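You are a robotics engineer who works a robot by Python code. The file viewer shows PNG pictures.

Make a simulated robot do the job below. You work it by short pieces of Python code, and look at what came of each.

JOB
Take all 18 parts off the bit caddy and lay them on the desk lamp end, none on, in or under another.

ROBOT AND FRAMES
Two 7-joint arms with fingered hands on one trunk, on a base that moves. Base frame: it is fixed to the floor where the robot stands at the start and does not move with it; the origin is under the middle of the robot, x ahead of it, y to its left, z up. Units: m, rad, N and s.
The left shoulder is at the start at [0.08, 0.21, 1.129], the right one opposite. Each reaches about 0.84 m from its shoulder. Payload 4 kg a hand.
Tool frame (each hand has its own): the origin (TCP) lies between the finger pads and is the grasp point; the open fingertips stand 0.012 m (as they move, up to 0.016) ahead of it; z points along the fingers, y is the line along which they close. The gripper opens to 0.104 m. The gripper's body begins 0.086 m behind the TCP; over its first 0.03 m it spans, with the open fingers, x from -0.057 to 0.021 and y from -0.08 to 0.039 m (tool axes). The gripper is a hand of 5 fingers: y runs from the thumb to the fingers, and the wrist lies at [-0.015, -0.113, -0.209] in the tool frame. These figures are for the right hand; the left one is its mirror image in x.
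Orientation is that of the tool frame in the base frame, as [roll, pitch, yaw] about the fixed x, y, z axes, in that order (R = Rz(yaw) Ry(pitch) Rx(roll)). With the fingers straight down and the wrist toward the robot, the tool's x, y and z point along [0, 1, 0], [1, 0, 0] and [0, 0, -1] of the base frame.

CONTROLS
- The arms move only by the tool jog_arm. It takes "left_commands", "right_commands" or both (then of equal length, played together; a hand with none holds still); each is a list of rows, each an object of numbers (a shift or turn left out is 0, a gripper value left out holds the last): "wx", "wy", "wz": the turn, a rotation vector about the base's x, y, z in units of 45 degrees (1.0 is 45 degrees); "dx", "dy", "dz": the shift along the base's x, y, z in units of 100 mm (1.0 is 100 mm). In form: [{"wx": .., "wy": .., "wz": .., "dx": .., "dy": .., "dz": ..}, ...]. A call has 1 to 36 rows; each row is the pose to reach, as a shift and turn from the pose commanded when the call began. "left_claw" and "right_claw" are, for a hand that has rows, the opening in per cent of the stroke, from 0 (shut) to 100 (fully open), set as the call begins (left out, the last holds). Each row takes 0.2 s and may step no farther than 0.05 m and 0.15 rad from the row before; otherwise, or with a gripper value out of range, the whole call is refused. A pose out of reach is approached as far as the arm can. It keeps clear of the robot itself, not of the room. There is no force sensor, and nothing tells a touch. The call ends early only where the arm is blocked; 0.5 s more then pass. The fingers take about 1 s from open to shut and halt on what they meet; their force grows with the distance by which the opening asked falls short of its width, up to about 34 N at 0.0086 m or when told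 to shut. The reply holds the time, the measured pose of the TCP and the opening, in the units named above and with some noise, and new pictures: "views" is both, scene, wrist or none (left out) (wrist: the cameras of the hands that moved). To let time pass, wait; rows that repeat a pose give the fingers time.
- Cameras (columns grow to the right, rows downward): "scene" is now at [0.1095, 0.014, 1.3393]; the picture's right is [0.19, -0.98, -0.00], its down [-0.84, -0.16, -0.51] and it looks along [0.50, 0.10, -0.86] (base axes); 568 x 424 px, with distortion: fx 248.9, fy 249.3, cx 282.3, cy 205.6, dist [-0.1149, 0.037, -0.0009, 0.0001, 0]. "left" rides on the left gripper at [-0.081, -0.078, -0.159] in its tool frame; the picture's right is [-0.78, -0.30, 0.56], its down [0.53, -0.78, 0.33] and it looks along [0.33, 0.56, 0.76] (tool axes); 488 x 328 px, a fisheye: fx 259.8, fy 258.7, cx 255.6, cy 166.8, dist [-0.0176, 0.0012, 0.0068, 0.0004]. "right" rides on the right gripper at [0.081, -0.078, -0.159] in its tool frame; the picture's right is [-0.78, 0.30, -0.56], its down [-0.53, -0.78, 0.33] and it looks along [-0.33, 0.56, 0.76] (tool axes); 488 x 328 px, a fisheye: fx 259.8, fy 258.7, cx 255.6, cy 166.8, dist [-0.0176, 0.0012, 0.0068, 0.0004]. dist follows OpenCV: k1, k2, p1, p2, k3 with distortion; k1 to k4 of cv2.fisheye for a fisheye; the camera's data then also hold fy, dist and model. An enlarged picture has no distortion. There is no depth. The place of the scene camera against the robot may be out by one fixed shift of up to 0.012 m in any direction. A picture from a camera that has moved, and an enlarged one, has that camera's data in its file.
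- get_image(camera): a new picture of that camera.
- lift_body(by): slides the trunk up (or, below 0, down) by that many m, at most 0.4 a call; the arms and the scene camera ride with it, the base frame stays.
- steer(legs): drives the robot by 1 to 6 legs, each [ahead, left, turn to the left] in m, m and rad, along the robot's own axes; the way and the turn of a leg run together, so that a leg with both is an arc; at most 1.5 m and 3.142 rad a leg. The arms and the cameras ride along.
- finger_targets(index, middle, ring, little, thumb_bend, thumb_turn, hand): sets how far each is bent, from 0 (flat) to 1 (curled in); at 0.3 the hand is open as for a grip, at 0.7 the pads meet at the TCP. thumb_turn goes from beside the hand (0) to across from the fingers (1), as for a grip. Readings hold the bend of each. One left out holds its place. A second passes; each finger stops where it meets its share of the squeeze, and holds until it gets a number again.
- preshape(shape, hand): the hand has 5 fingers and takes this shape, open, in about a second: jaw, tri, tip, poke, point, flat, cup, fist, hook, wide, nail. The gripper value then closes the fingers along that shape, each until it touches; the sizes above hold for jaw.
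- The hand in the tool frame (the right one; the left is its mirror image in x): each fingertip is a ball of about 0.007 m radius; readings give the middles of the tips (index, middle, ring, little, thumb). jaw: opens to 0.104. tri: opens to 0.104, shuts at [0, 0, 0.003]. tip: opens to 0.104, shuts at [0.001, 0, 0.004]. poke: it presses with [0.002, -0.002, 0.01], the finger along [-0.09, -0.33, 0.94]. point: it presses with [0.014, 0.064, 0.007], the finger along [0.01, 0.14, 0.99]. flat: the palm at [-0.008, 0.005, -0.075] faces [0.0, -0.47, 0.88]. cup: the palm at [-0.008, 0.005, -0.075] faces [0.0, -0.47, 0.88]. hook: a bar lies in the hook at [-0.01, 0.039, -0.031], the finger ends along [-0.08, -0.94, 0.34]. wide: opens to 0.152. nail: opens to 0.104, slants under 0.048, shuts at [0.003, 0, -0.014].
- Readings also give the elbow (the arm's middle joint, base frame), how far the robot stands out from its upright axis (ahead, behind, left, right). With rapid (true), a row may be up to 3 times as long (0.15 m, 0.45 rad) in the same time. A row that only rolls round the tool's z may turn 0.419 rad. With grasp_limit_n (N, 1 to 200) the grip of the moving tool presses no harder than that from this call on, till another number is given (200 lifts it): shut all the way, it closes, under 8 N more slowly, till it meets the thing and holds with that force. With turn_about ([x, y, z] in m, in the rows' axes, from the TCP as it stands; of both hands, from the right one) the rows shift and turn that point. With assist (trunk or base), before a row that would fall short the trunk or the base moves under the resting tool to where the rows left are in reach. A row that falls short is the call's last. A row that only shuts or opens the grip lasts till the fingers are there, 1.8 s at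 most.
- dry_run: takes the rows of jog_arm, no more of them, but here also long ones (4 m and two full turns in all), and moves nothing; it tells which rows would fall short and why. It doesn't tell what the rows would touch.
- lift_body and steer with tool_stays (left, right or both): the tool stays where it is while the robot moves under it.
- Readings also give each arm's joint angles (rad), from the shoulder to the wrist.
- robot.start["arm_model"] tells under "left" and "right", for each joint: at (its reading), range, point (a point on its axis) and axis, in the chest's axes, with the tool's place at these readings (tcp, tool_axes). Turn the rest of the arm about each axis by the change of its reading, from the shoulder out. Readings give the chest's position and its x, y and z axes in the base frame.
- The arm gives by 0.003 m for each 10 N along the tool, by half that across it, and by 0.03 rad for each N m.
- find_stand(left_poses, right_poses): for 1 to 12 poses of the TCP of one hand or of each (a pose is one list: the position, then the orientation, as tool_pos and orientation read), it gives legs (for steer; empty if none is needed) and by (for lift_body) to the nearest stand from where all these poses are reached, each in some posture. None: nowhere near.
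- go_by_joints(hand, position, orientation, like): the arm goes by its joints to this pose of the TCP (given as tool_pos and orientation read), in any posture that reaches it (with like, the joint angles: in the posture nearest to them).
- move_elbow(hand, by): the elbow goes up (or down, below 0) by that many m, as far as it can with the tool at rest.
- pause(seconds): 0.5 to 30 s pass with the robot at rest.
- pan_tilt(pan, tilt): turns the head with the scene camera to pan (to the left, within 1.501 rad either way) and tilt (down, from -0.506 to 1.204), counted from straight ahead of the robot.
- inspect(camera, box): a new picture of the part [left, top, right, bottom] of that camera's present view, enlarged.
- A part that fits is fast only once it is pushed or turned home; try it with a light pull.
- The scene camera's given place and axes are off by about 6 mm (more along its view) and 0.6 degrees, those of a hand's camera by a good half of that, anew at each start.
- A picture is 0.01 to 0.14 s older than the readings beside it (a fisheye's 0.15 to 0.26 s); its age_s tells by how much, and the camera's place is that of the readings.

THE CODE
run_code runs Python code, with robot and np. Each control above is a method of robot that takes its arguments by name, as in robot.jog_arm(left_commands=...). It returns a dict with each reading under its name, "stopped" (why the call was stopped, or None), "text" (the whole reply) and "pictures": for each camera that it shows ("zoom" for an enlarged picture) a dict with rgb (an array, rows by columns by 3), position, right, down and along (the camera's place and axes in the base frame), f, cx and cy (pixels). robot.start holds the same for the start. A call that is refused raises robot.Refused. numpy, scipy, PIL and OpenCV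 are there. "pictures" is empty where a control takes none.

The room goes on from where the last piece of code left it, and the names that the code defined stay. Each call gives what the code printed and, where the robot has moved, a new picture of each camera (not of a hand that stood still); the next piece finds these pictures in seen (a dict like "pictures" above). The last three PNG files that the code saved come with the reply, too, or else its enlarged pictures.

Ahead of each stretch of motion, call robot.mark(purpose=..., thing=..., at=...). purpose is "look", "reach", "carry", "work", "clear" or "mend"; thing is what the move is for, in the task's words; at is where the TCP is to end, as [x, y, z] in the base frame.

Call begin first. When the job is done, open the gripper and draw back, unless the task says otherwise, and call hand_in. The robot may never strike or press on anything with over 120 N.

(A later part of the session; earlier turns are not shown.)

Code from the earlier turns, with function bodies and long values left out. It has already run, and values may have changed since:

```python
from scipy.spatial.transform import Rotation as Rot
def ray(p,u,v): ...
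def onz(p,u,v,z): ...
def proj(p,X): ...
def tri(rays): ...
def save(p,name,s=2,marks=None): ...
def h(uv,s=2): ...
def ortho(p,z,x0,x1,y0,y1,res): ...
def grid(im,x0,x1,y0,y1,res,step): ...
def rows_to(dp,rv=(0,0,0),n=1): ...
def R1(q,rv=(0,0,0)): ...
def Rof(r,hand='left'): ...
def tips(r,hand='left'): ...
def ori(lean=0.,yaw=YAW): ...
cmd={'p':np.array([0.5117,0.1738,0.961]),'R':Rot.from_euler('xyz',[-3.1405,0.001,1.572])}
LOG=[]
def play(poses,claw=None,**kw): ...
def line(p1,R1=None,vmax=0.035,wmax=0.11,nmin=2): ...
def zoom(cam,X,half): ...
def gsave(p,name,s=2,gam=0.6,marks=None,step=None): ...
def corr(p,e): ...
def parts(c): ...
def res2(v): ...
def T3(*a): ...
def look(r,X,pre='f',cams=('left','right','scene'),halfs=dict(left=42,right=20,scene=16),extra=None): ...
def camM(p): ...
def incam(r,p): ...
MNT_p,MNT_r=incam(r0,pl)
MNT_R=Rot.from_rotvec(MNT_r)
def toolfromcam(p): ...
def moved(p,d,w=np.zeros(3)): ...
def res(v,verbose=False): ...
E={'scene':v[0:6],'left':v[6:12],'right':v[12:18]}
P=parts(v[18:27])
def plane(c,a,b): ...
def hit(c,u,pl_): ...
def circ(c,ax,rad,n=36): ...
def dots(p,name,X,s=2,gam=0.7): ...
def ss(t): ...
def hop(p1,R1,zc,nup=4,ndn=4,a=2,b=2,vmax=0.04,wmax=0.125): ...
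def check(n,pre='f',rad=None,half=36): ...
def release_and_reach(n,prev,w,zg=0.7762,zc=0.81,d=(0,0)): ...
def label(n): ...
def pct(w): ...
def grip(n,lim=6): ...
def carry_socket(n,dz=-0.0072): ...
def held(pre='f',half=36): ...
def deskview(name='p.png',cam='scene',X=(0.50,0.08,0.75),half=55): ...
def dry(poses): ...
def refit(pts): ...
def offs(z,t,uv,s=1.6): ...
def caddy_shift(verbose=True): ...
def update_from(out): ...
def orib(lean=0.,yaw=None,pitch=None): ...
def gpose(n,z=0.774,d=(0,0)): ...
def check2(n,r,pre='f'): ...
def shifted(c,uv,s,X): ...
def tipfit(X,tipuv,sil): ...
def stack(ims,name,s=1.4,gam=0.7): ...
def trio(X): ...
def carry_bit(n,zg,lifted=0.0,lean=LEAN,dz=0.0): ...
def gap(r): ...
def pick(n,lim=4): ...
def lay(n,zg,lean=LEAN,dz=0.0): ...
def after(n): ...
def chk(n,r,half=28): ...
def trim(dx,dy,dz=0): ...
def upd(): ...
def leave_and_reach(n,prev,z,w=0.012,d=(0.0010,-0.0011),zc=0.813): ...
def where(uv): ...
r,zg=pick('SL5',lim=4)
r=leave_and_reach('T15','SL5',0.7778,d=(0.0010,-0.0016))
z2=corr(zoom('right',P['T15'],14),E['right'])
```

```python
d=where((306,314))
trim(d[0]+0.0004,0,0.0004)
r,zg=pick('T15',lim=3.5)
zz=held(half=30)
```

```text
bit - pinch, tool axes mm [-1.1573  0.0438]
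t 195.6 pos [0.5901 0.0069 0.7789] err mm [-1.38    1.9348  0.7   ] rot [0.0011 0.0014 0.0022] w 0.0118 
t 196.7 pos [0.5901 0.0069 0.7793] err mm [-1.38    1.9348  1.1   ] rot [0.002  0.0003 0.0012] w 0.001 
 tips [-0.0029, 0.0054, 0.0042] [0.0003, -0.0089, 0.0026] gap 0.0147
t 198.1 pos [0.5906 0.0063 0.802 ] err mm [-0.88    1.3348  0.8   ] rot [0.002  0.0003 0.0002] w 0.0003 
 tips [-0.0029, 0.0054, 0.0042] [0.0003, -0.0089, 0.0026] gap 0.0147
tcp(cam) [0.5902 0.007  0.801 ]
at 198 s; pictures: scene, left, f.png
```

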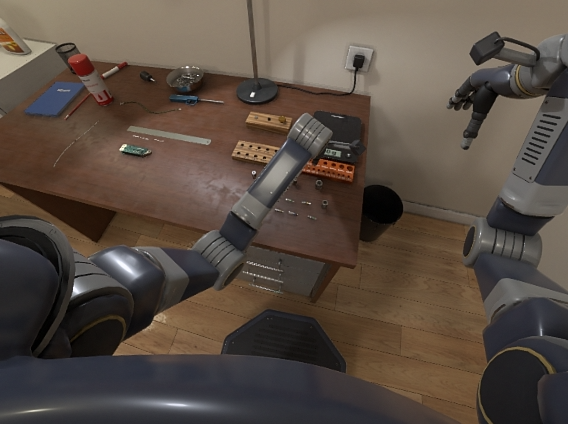

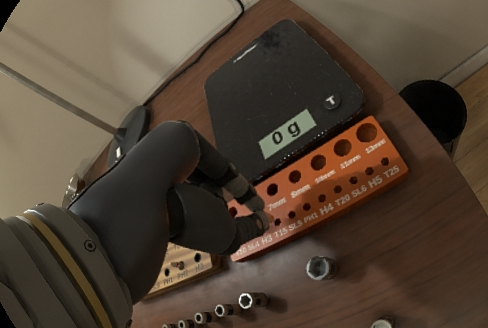

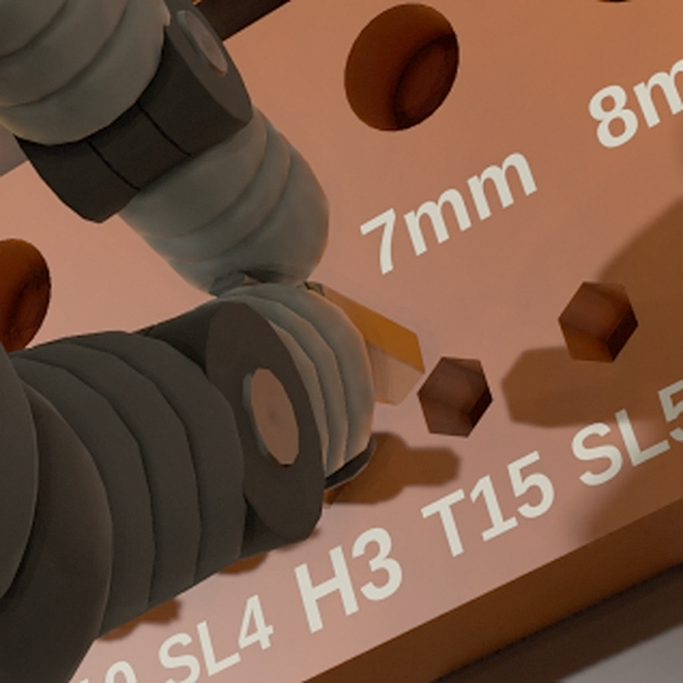

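```python
r=lay('T15',zg)
after('T15')
```

```text
t 200.7 pos [0.4663 0.1423 0.7701] err mm [-1.7  -0.2   1.79] rot [ 0.0002  0.0046 -0.0013] w 0.0002 
 gap 0.0147
tcp(cam) [0.4676 0.1422 0.7706]
at 201 s; pictures: scene, left, f.png, j3.png
```

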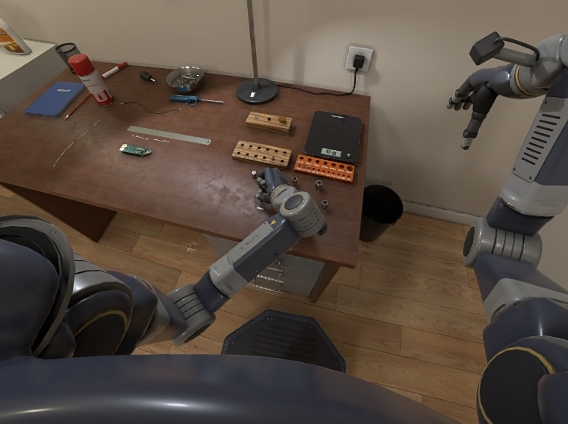

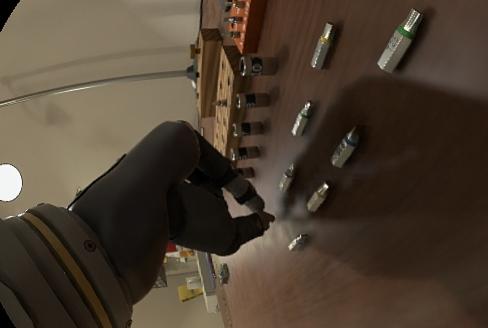

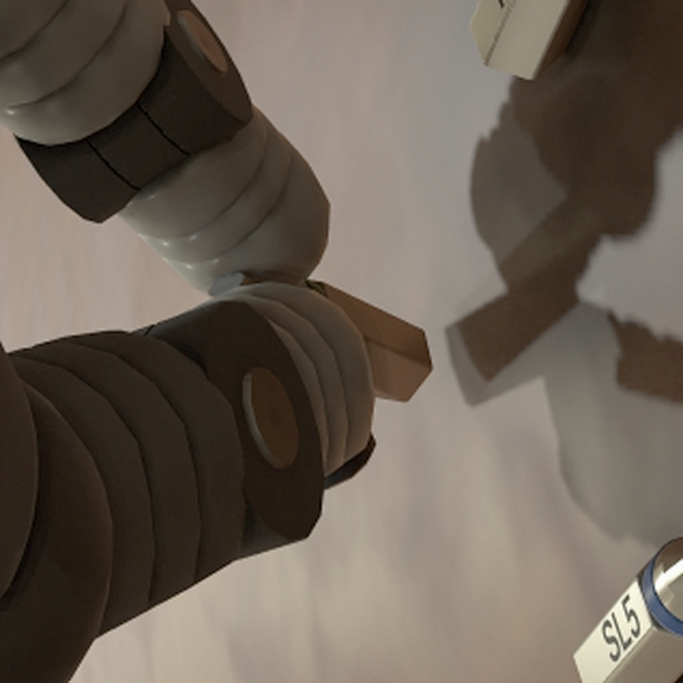

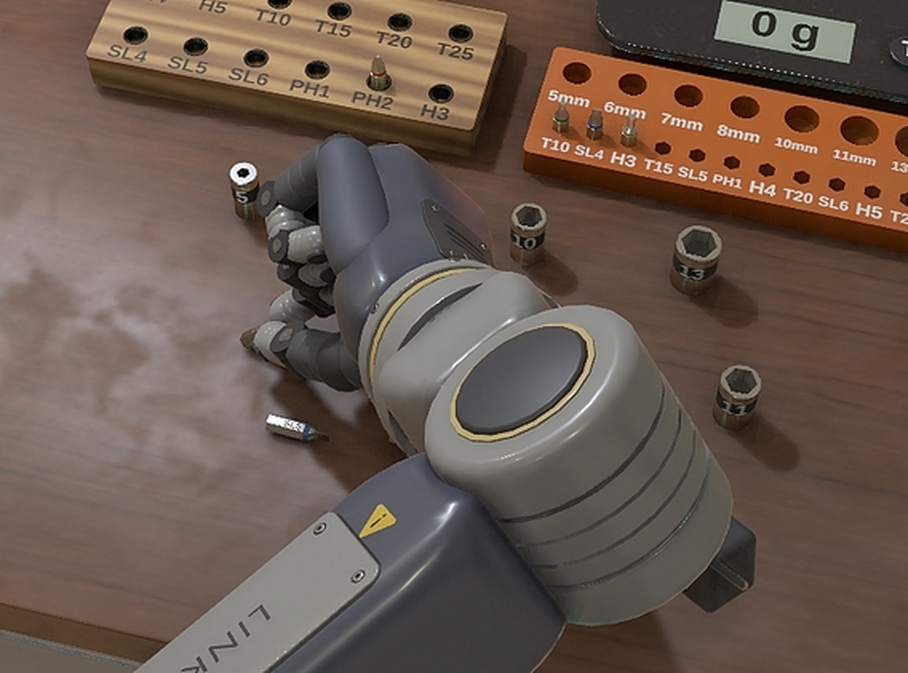

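```python
upd()
r=leave_and_reach('H3','T15',0.778,d=(0.0010,-0.0022))
zz,cc=chk('H3',r)
z2=corr(zoom('right',P['H3'],14),E['right']); gsave(z2,'j2.png',1.4,0.7)
```

```text
[[ 0.015   0.0016  0.0072  0.9311]
 [-0.01    0.0008  0.0072  0.9085]
 [-0.035   0.0004  0.0076  0.9174]
 [-0.06   -0.0004  0.0076  0.9174]
 [-0.085  -0.0008  0.0076  0.8983]
 [-0.105  -0.0012  0.0076  0.9393]]
t 202.2 pos [0.4665 0.1422 0.7704] err mm [-1.5  -0.3   2.09] rot [-0.0018  0.0046 -0.0013] w 0.0118 
t 205.3 pos [0.5939 0.0227 0.7804] err mm [1.1105 2.4226 2.4   ] rot [ 0.006  -0.0008  0.0022] w 0.0119 
tcp [0.5929 0.0219 0.7799] pinch [0.591  0.0205 0.7768] part [0.5899 0.0212 0.78  ] mark px [289.178 313.694]
at 205 s; pictures: scene, left, f1.png, j2.png
```

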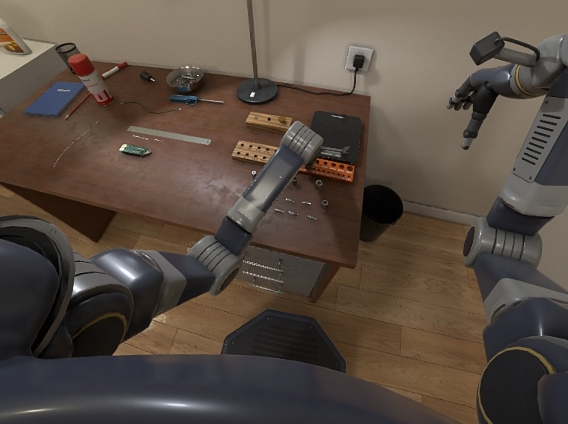

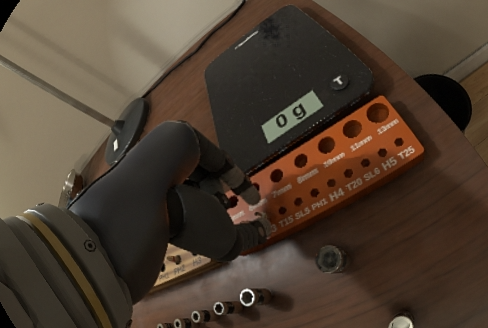

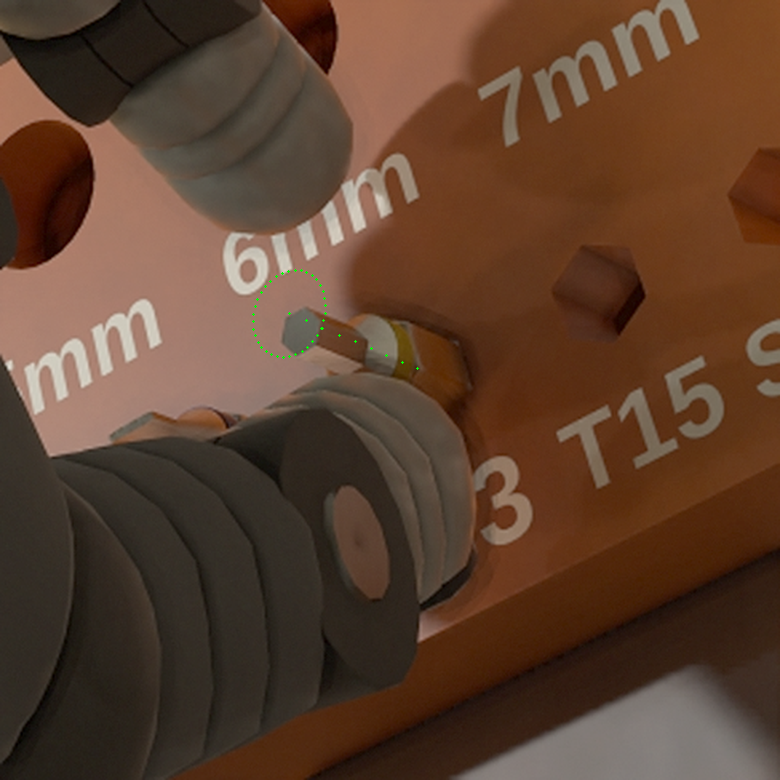

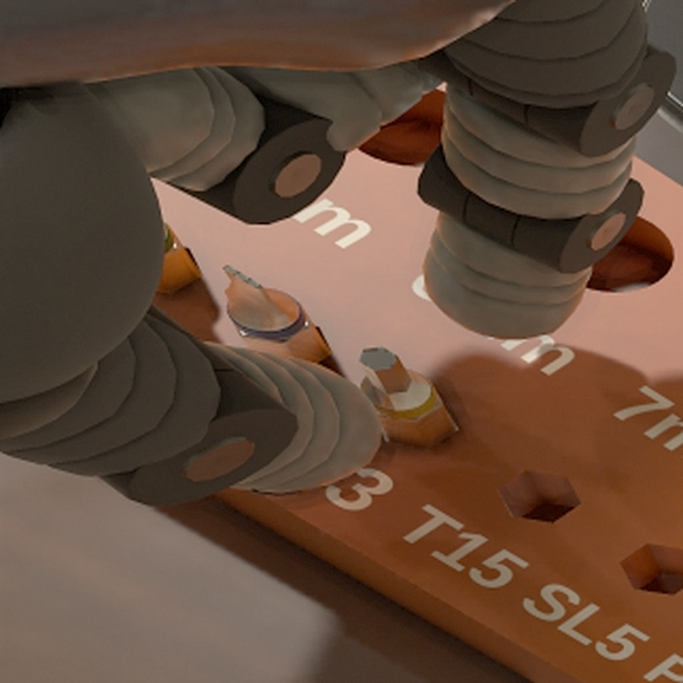

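```python
d=where((301,329))
trim(d[0]+0.0005,d[1],-0.0003)
r,zg=pick('H3',lim=3.5)
zz=held(half=30)
```

```text
bit - pinch, tool axes mm [-0.5354 -1.4799]
t 205.7 pos [0.5919 0.0212 0.7785] err mm [0.588  0.8989 0.8   ] rot [ 0.006  -0.0008  0.0022] w 0.0119 
t 207.0 pos [0.5919 0.0212 0.7789] err mm [0.588  0.8989 1.2   ] rot [ 0.006  -0.0008  0.0022] w 0.0033 
 tips [-0.0017, 0.006, 0.0036] [-0.0004, -0.0091, 0.0031] gap 0.0152
t 208.4 pos [0.5908 0.02   0.8023] err mm [-0.512  -0.3011  1.6   ] rot [ 0.004  -0.0007  0.0022] w 0.003 
 tips [-0.0017, 0.006, 0.0036] [-0.0004, -0.0091, 0.0031] gap 0.0152
tcp(cam) [0.5912 0.022  0.802 ]
at 208 s; pictures: scene, left, f.png
```

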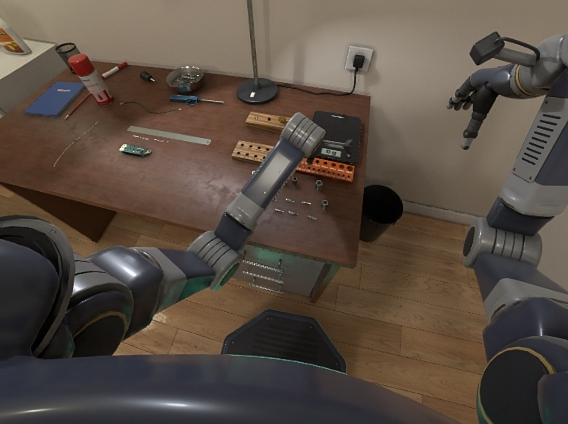

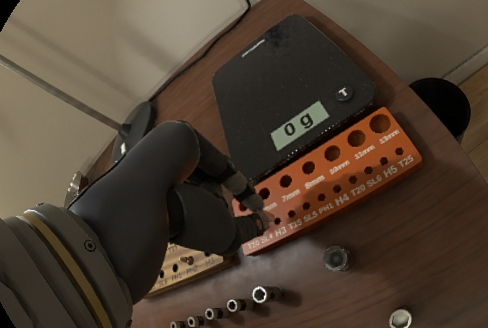

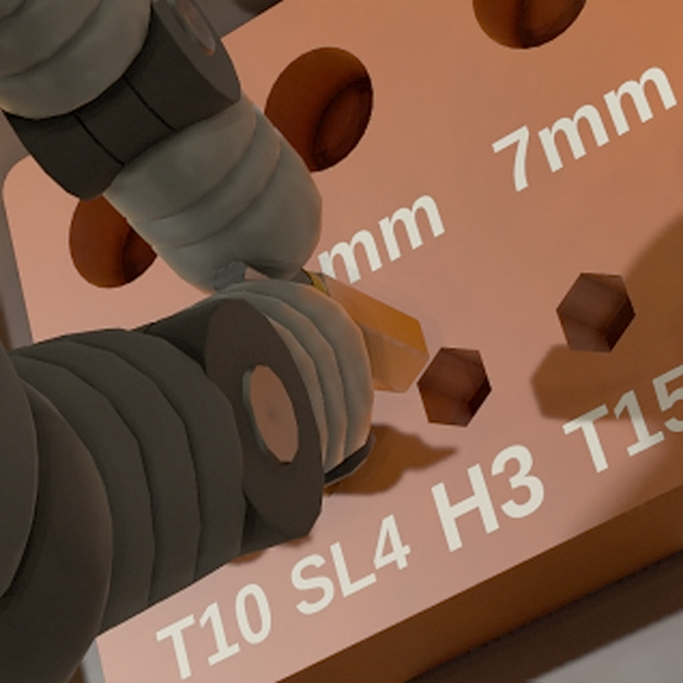

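```python
r=lay('H3',zg,dz=-0.0005)
after('H3')
```

```text
t 211.1 pos [0.4316 0.165  0.768 ] err mm [-0.4     0.      0.1599] rot [ 0.005  -0.0006  0.0008] w 0.003 
 gap 0.0148
tcp(cam) [0.4311 0.1646 0.7673]
at 211 s; pictures: scene, left, f.png, j3.png
```

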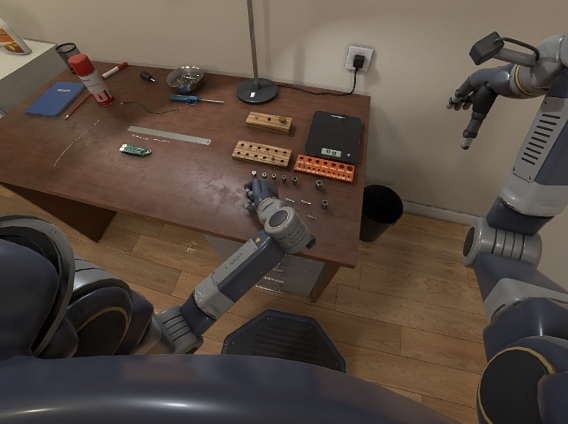

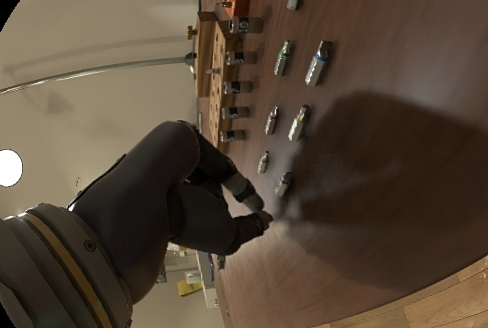

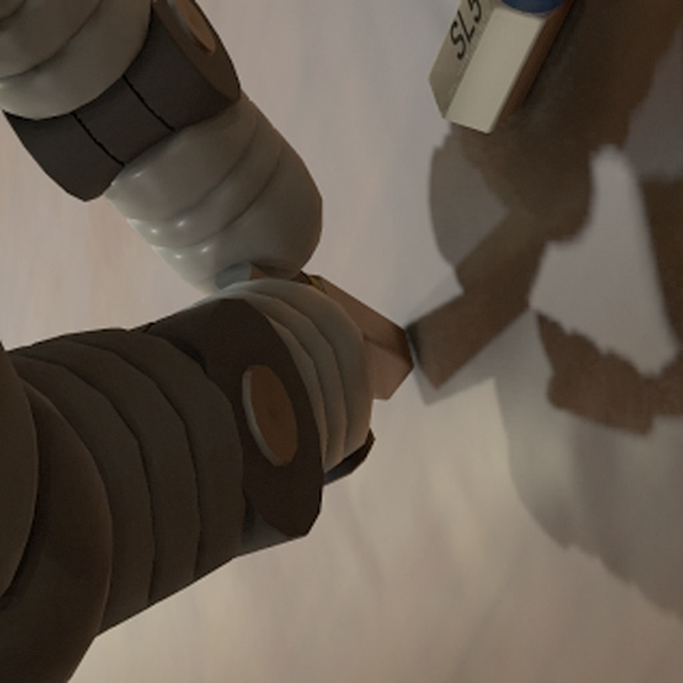

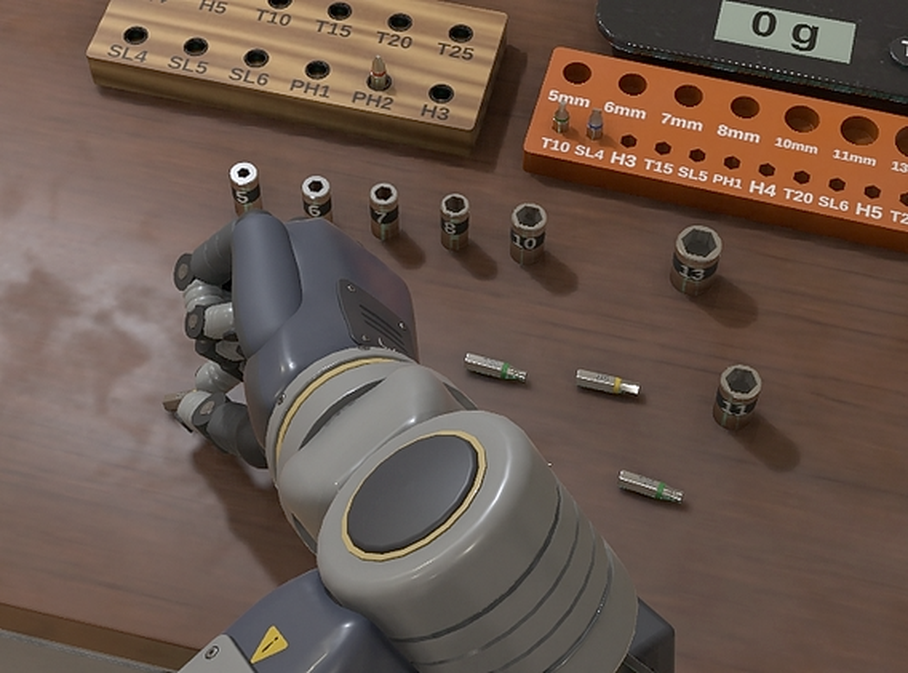

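```python
upd()
r=leave_and_reach('SL4','H3',0.7775,d=(0.0003,-0.0020))
zz,cc=chk('SL4',r)
z2=corr(zoom('right',P['SL4'],14),E['right']); gsave(z2,'j2.png',1.4,0.7)
```

```text
[[ 0.015   0.0016  0.0072  0.9308]
 [-0.01    0.0008  0.0072  0.939 ]
 [-0.035   0.0004  0.0072  0.9368]
 [-0.06   -0.0004  0.0072  0.9164]
 [-0.085  -0.0008  0.0076  0.8651]
 [-0.105  -0.0012  0.0076  0.9094]]
t 212.6 pos [0.4317 0.165  0.768 ] err mm [-0.3     0.      0.1599] rot [ 0.005  -0.0006  0.0008] w 0.0133 
t 215.7 pos [0.5926 0.037  0.7782] err mm [-0.5948  1.967   0.7   ] rot [0.0051 0.0022 0.0012] w 0.0134 
tcp [0.5933 0.0371 0.7783] pinch [0.5914 0.0358 0.7752] part [0.591  0.0357 0.78  ] mark px [287.2976 333.0144]
at 216 s; pictures: scene, left, f1.png, j2.png
```

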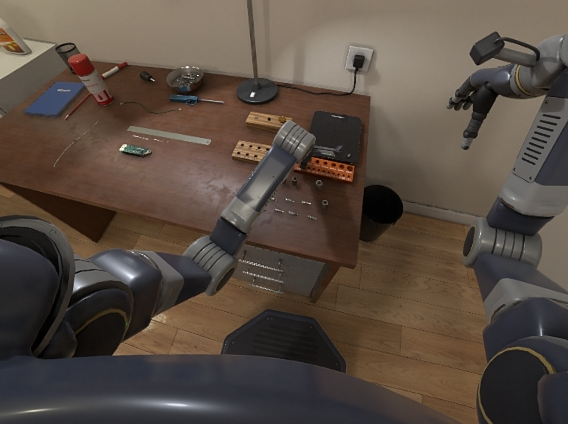

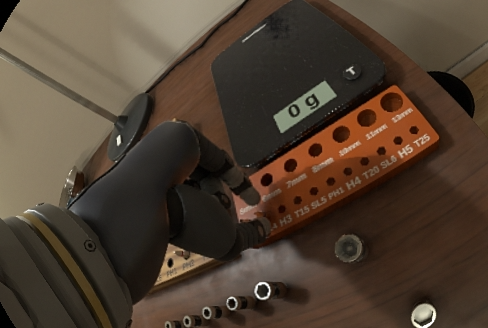

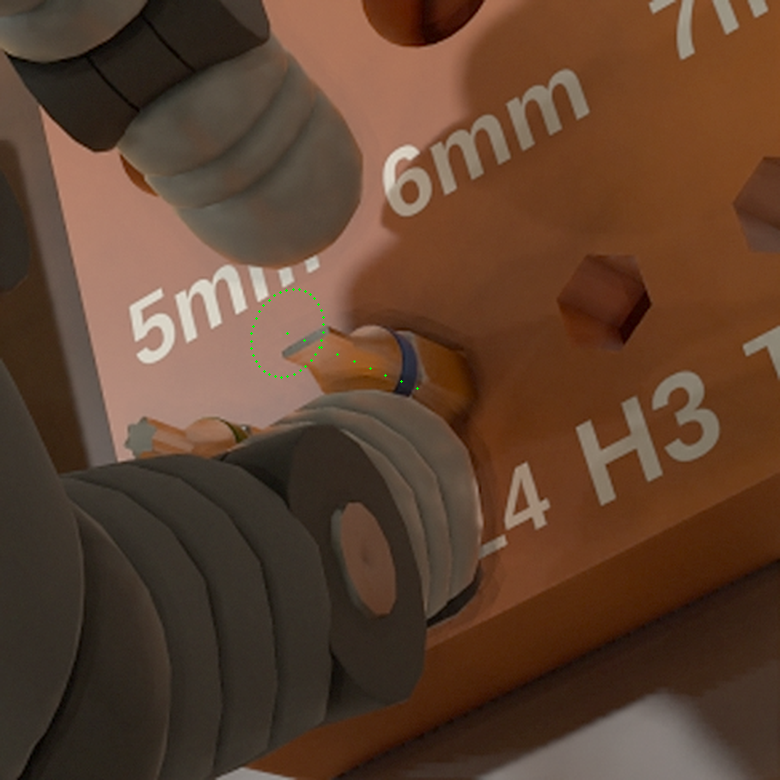

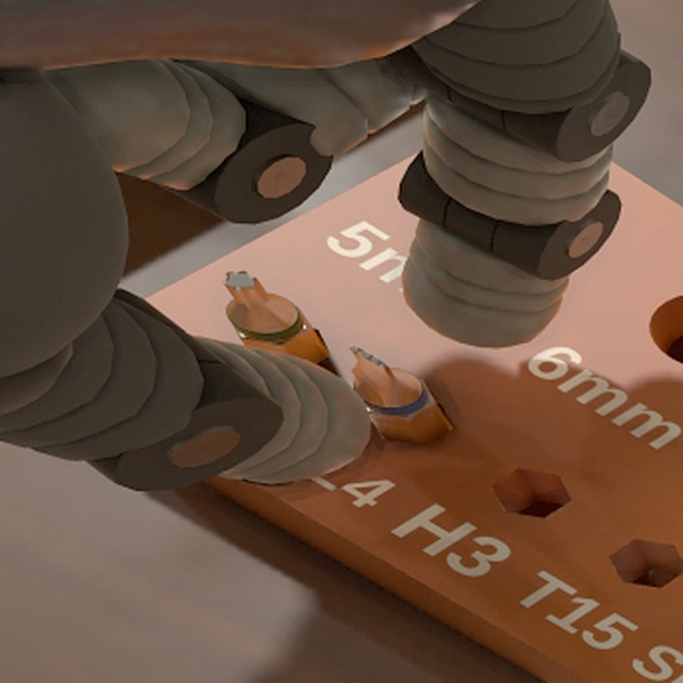

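```python
d=where((305,342))
trim(d[0]+0.0005,d[1],0.0003)
r,zg=pick('SL4',lim=4)
zz=held(half=30)
```

```text
bit - pinch, tool axes mm [-1.1031 -1.2952]
t 216.4 pos [0.5907 0.0359 0.7798] err mm [-1.1789  1.418   2.    ] rot [ 0.005  -0.0008 -0.0008] w 0.0134 
t 217.5 pos [0.5905 0.036  0.7803] err mm [-1.3789  1.518   2.5   ] rot [ 0.0041  0.0012 -0.0018] w 0.0008 
 tips [-0.0015, 0.0062, 0.0038] [0.0005, -0.008, 0.0033] gap 0.0143
t 219.0 pos [0.5918 0.0341 0.8018] err mm [-0.0789 -0.382   1.    ] rot [ 0.003  -0.0007  0.0022] w 0.0001 
 tips [-0.0024, 0.0062, 0.0042] [0.0002, -0.0055, 0.0028] gap 0.0121
tcp(cam) [0.5898 0.0355 0.8012]
at 219 s; pictures: scene, left, f.png
```

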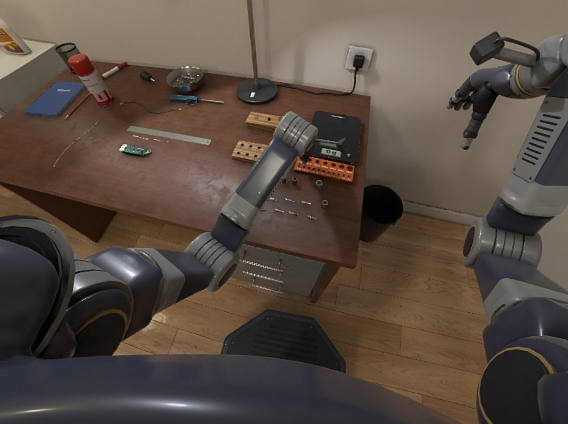

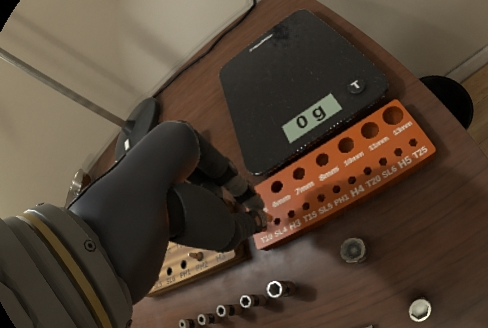

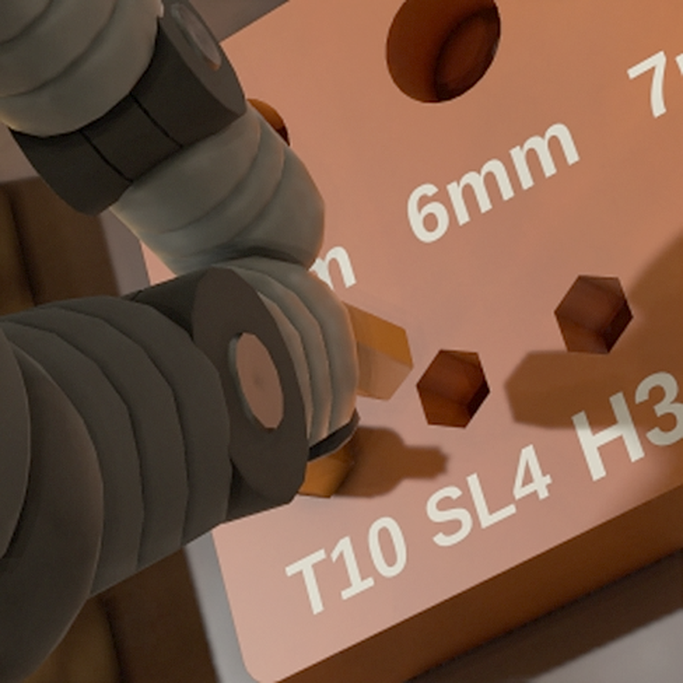

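```python
r=lay('SL4',zg,dz=0.0005)
after('SL4')
```

```text
t 221.6 pos [0.4656 0.1896 0.771 ] err mm [-2.4     2.1     2.0463] rot [ 0.004  -0.0013 -0.0019] w 0.0001 
 gap 0.0094
tcp(cam) [0.4672 0.1895 0.7714]
at 222 s; pictures: scene, left, f.png, j3.png
```

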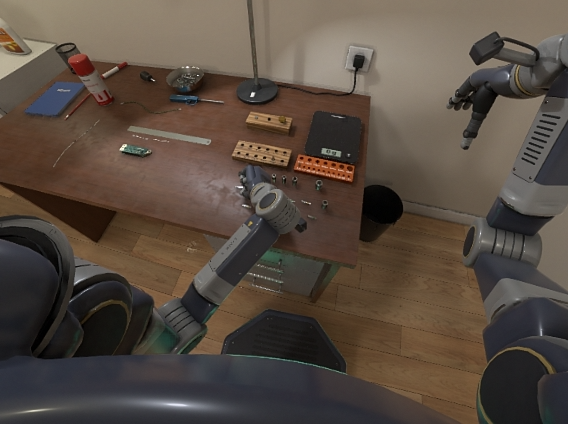

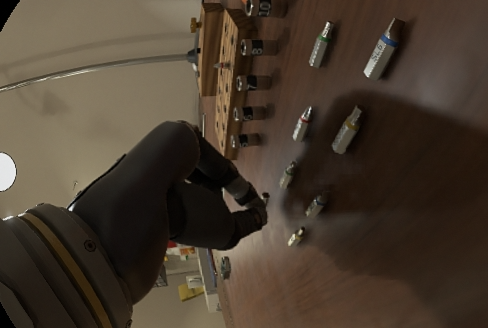

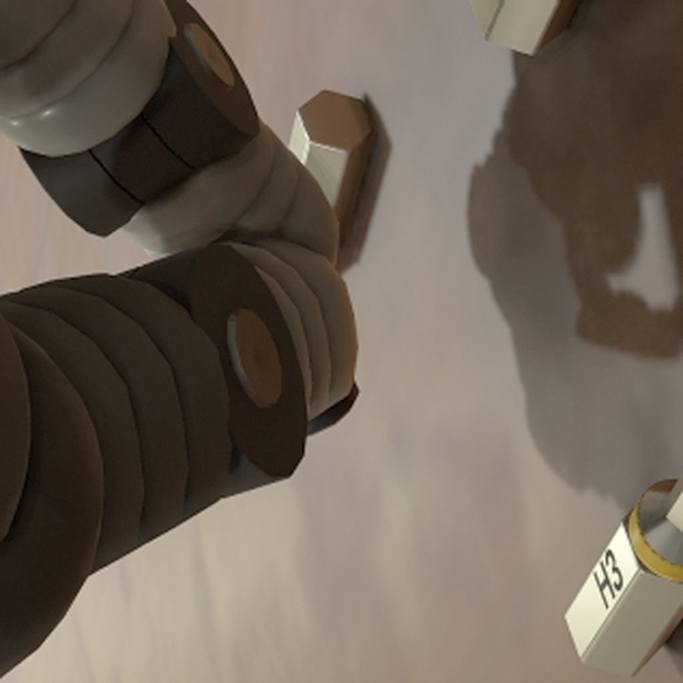

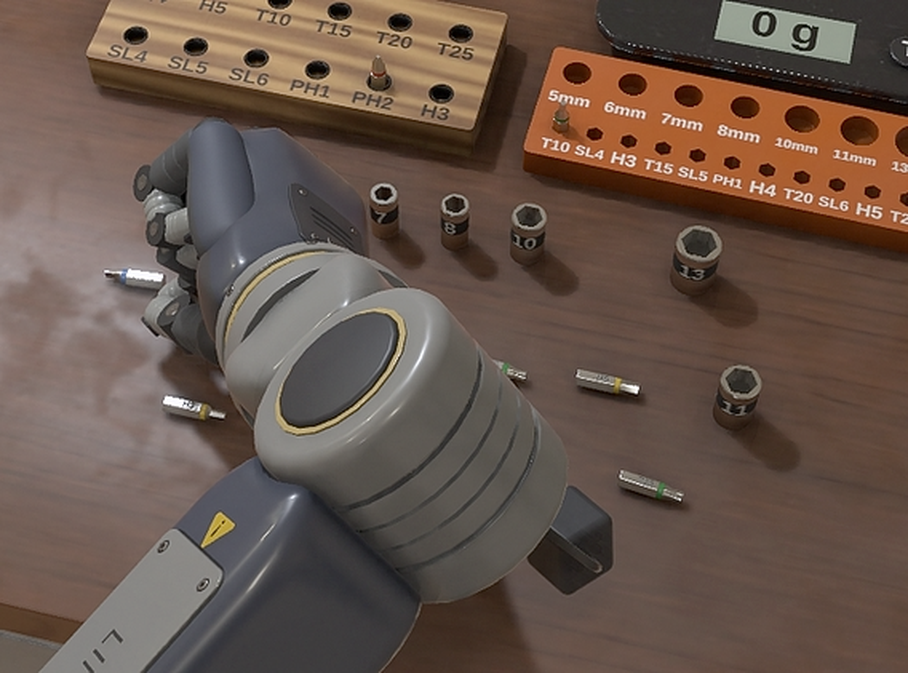

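```python
zs_=corr(zoom('scene',[0.49,0.21,0.753],20),E['scene']); gsave(zs_,'p.png',1,0.8)
upd()
tg,R=gpose('T10',z=0.7778,d=(0.0002,-0.0024))
robot.mark(purpose='reach',thing=label('T10'),at=[float(x) for x in tg])
p0,R0=cmd['p'].copy(),cmd['R']; w_=(R*R0.inv()).as_rotvec(); nl=9; zc=0.813; N=2+nl+4; poses=[]
def es(t): t=np.clip(t,0,1); return 0.7*ss(t)+0.3*t
for k in range(1,N+1):
    s=es((k-2)/nl); z_=p0[2]+(zc-p0[2])*ss(k/4)+(tg[2]-zc)*ss((k-(N-6))/5)
    poses.append((np.r_[p0[:2]+(tg-p0)[:2]*s,z_],Rot.from_rotvec(w_*es((k-1)/(nl+1)))*R0))
r=play(poses,claw=pct(0.012))
zz,cc=chk('T10',r)
z2=corr(zoom('right',P['T10'],14),E['right']); gsave(z2,'j2.png',1.4,0.7)
```

```text
[[ 0.015   0.0016  0.0072  0.9298]
 [-0.01    0.0008  0.0072  0.9216]
 [-0.035   0.0004  0.0072  0.922 ]
 [-0.06   -0.0004  0.0076  0.9149]
 [-0.085  -0.0008  0.0076  0.8832]
 [-0.105  -0.0012  0.0076  0.9288]]
t 224.7 pos [0.5929 0.0512 0.7798] err mm [-1.3002  1.4114  2.    ] rot [ 0.0049 -0.0028  0.0022] w 0.012 
tcp [0.5932 0.0526 0.7787] pinch [0.5914 0.0513 0.7756] part [0.5921 0.0509 0.78  ] mark px [290.7394 345.37  ]
at 225 s; pictures: scene, left, p.png, f1.png, j2.png
```

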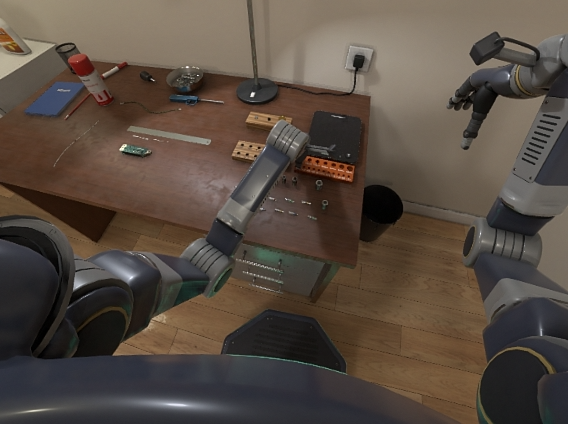

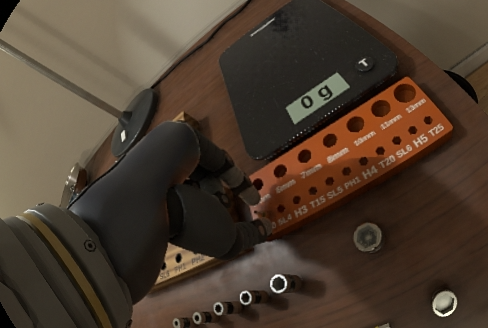

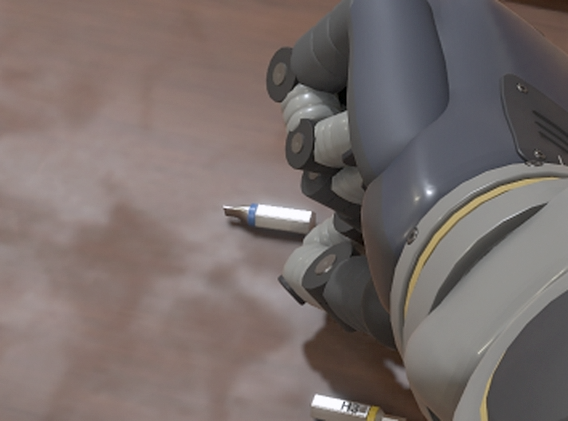

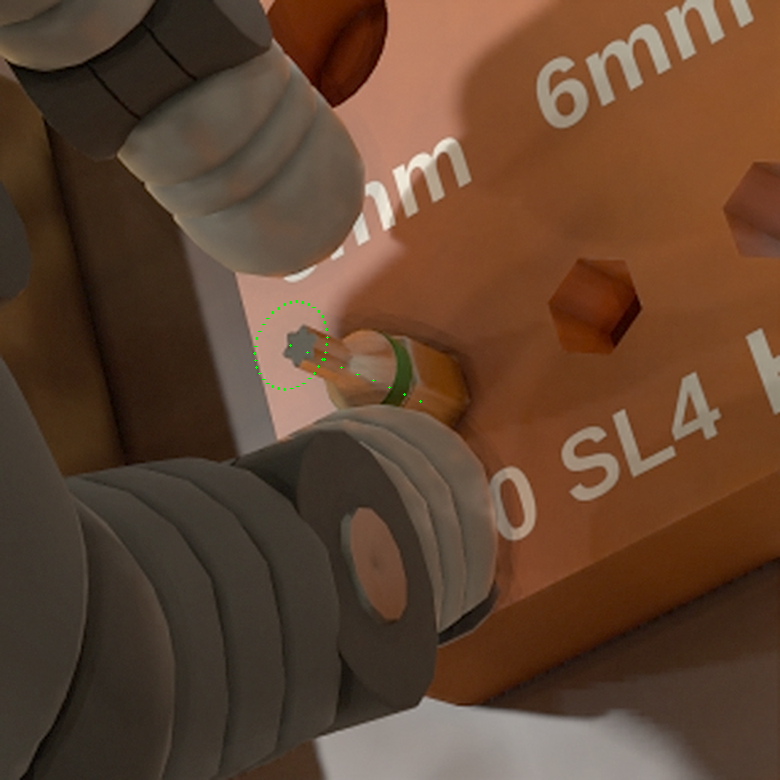

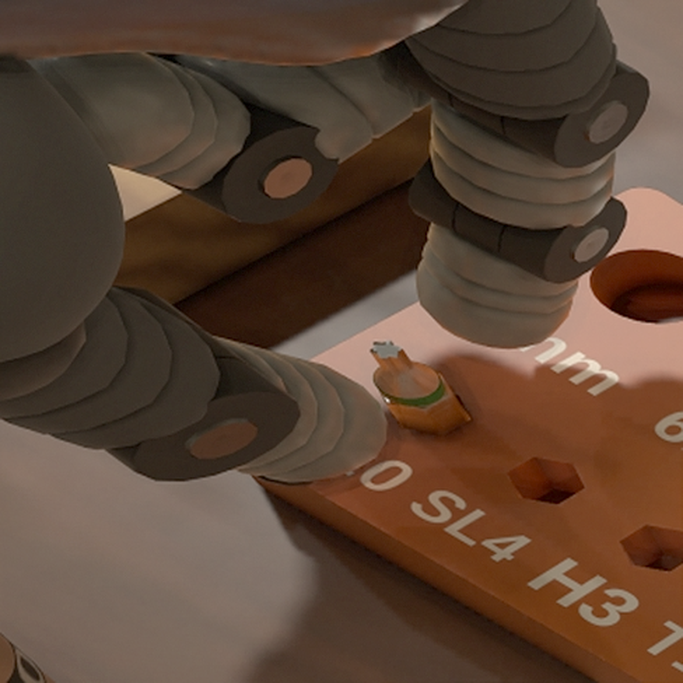

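```python
d=where((300,346))
r,zg=pick('T10',lim=3.5)
zz=held(half=30)
```

```text
bit - pinch, tool axes mm [-0.6692 -0.4133]
t 225.6 pos [0.5929 0.0513 0.7803] err mm [-1.3002  1.5114  2.5   ] rot [ 0.0029 -0.0027  0.0022] w 0.0 
 tips [-0.0014, 0.0062, 0.0043] [0.0001, -0.0089, 0.0028] gap 0.0152
t 227.1 pos [0.5938 0.0501 0.8025] err mm [-0.4002  0.3114  1.7   ] rot [ 0.0049 -0.0028  0.0022] w 0.0 
 tips [-0.0022, 0.0057, 0.0048] [-0.0002, -0.0072, 0.0039] gap 0.0131
tcp(cam) [0.5946 0.0516 0.8   ]
at 227 s; pictures: scene, left, f.png
```

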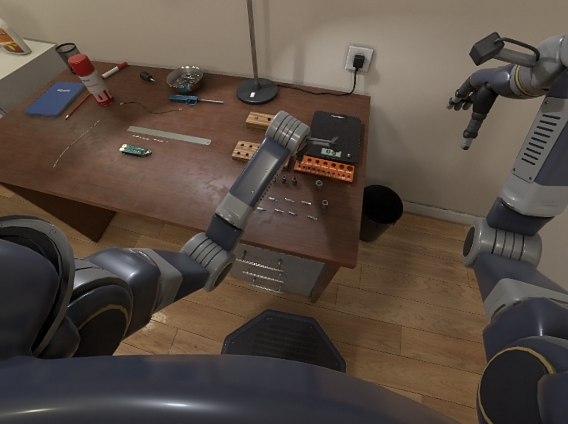

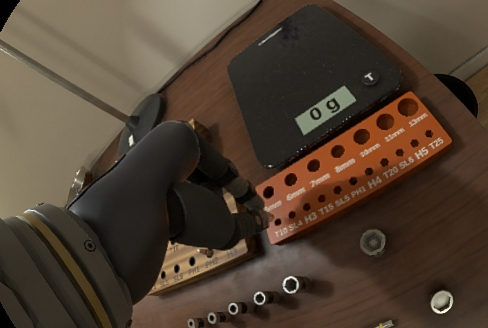

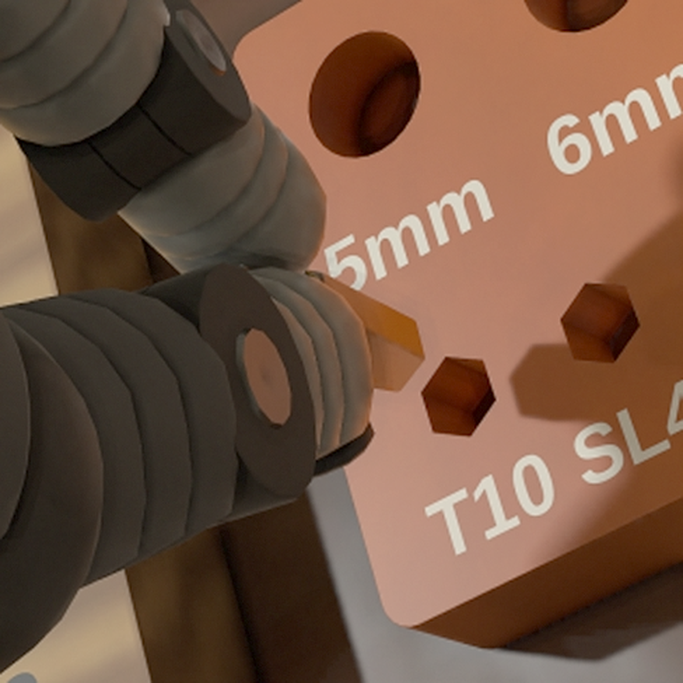

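```python
r=lay('T10',zg)
after('T10')
```

```text
t 229.6 pos [0.4321 0.2103 0.7707] err mm [0.1    0.3    2.2386] rot [ 0.0029 -0.002  -0.0056] w 0.0 
 gap 0.0135
tcp(cam) [0.4306 0.2117 0.7692]
at 230 s; pictures: scene, left, f.png, j3.png
```

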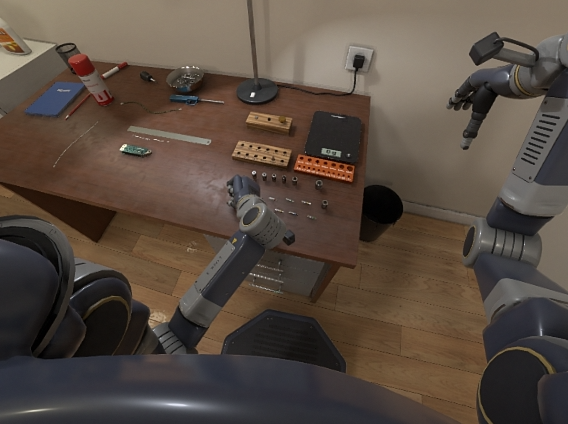

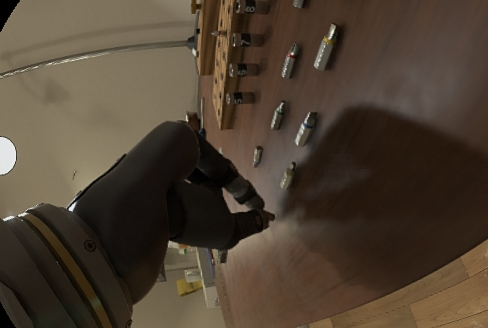

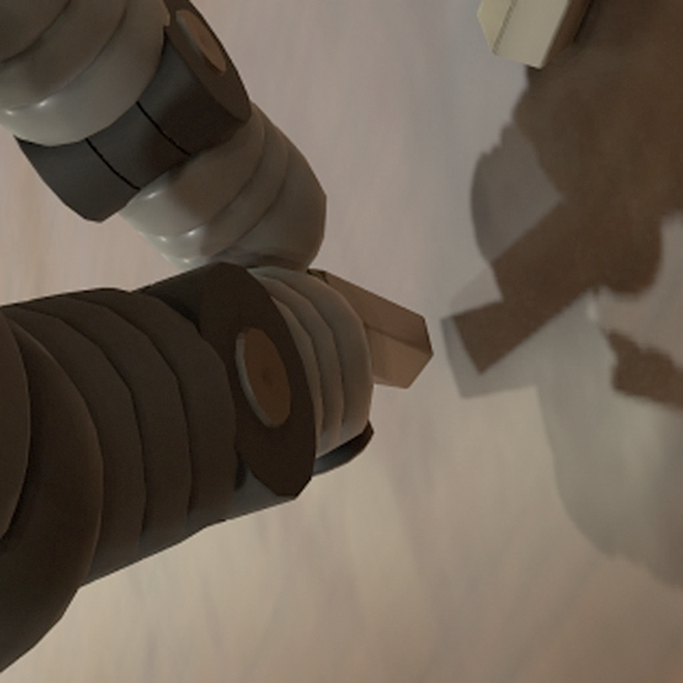

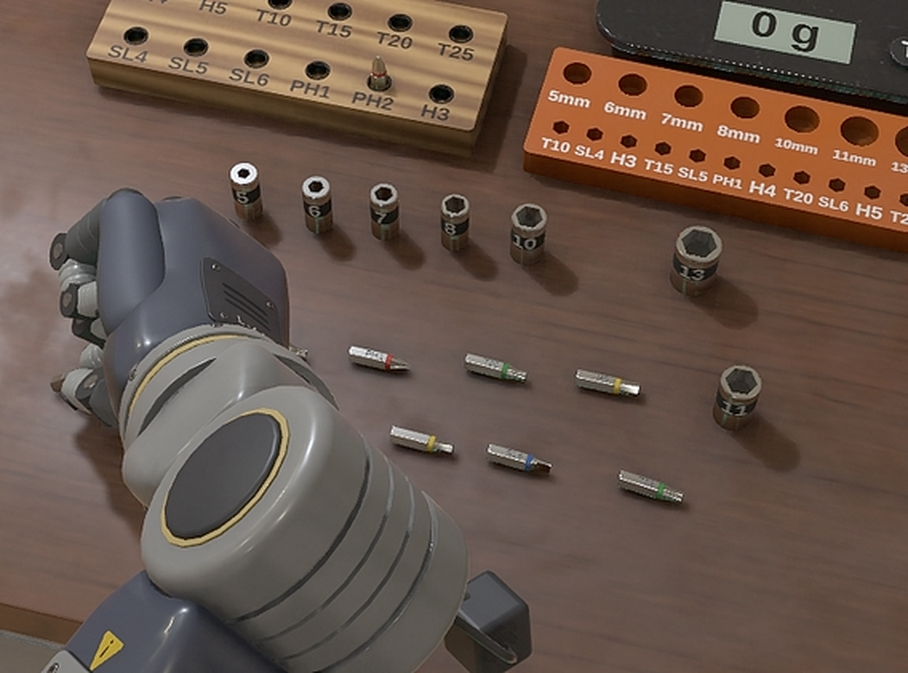

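```python
def camfrom(r):
    q=dict(robot.start['pictures']['left']); R=Rot.from_matrix(Rof(r)); q['position']=np.array(r['left_tool_pos'])+R.apply(MNT_p); q['right'],q['down'],q['along']=(R*MNT_R).as_matrix().T; return q
def at(t): return min(LOG,key=lambda r:abs(r['clock']-t))
bulb,e=tri([ray(camfrom(at(t_)),*uv) for t_,uv in ((131.3,(26,208)),(140.9,(33,204)),(169.8,(21,187)),(211.1,(4,168)),(180.3,(12,193)))]); print('bulb',bulb,e)
end=np.array([0.48,0.33,0.88])
robot.mark(purpose='clear',thing=label('T10'),at=[float(x) for x in end])
play([(cmd['p'].copy(),cmd['R'])],claw=pct(0.013))
p0,R0=cmd['p'].copy(),cmd['R']; R1=ori(yaw=0); w_=(R1*R0.inv()).as_rotvec()
r=play([(p0+[0,0,0.008],R0),(p0+[0,0,0.025],R0)]+[(np.r_[p0[:2]+(end-p0)[:2]*es(k/9),p0[2]+0.025+(end[2]-p0[2]-0.025)*(1-(1-k/9)**2)],Rot.from_rotvec(w_*es(k/9))*R0) for k in range(1,10)],claw=40)
z3=corr(zoom('scene',[0.50,0.08,0.755],56),E['scene']); gsave(z3,'j3.png',2,0.8)
z4=corr(zoom('right',[0.50,0.03,0.755],60),E['right']); gsave(z4,'j4.png',1.6,0.8)
```

```text
bulb [0.8378 0.4533 1.365 ] [0.0088, 0.0036, 0.0049, 0.0091, 0.0067]
t 231.1 pos [0.432  0.2102 0.7709] err mm [0.     0.2    2.4386] rot [-0.     -0.0011 -0.0049] w 0.0117 
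t 233.8 pos [0.4801 0.3312 0.8818] err mm [0.1 1.2 1.8] rot [ 0.002  -0.0036 -0.0028] w 0.0378
at 234 s; pictures: scene, left, j3.png, j4.png
```

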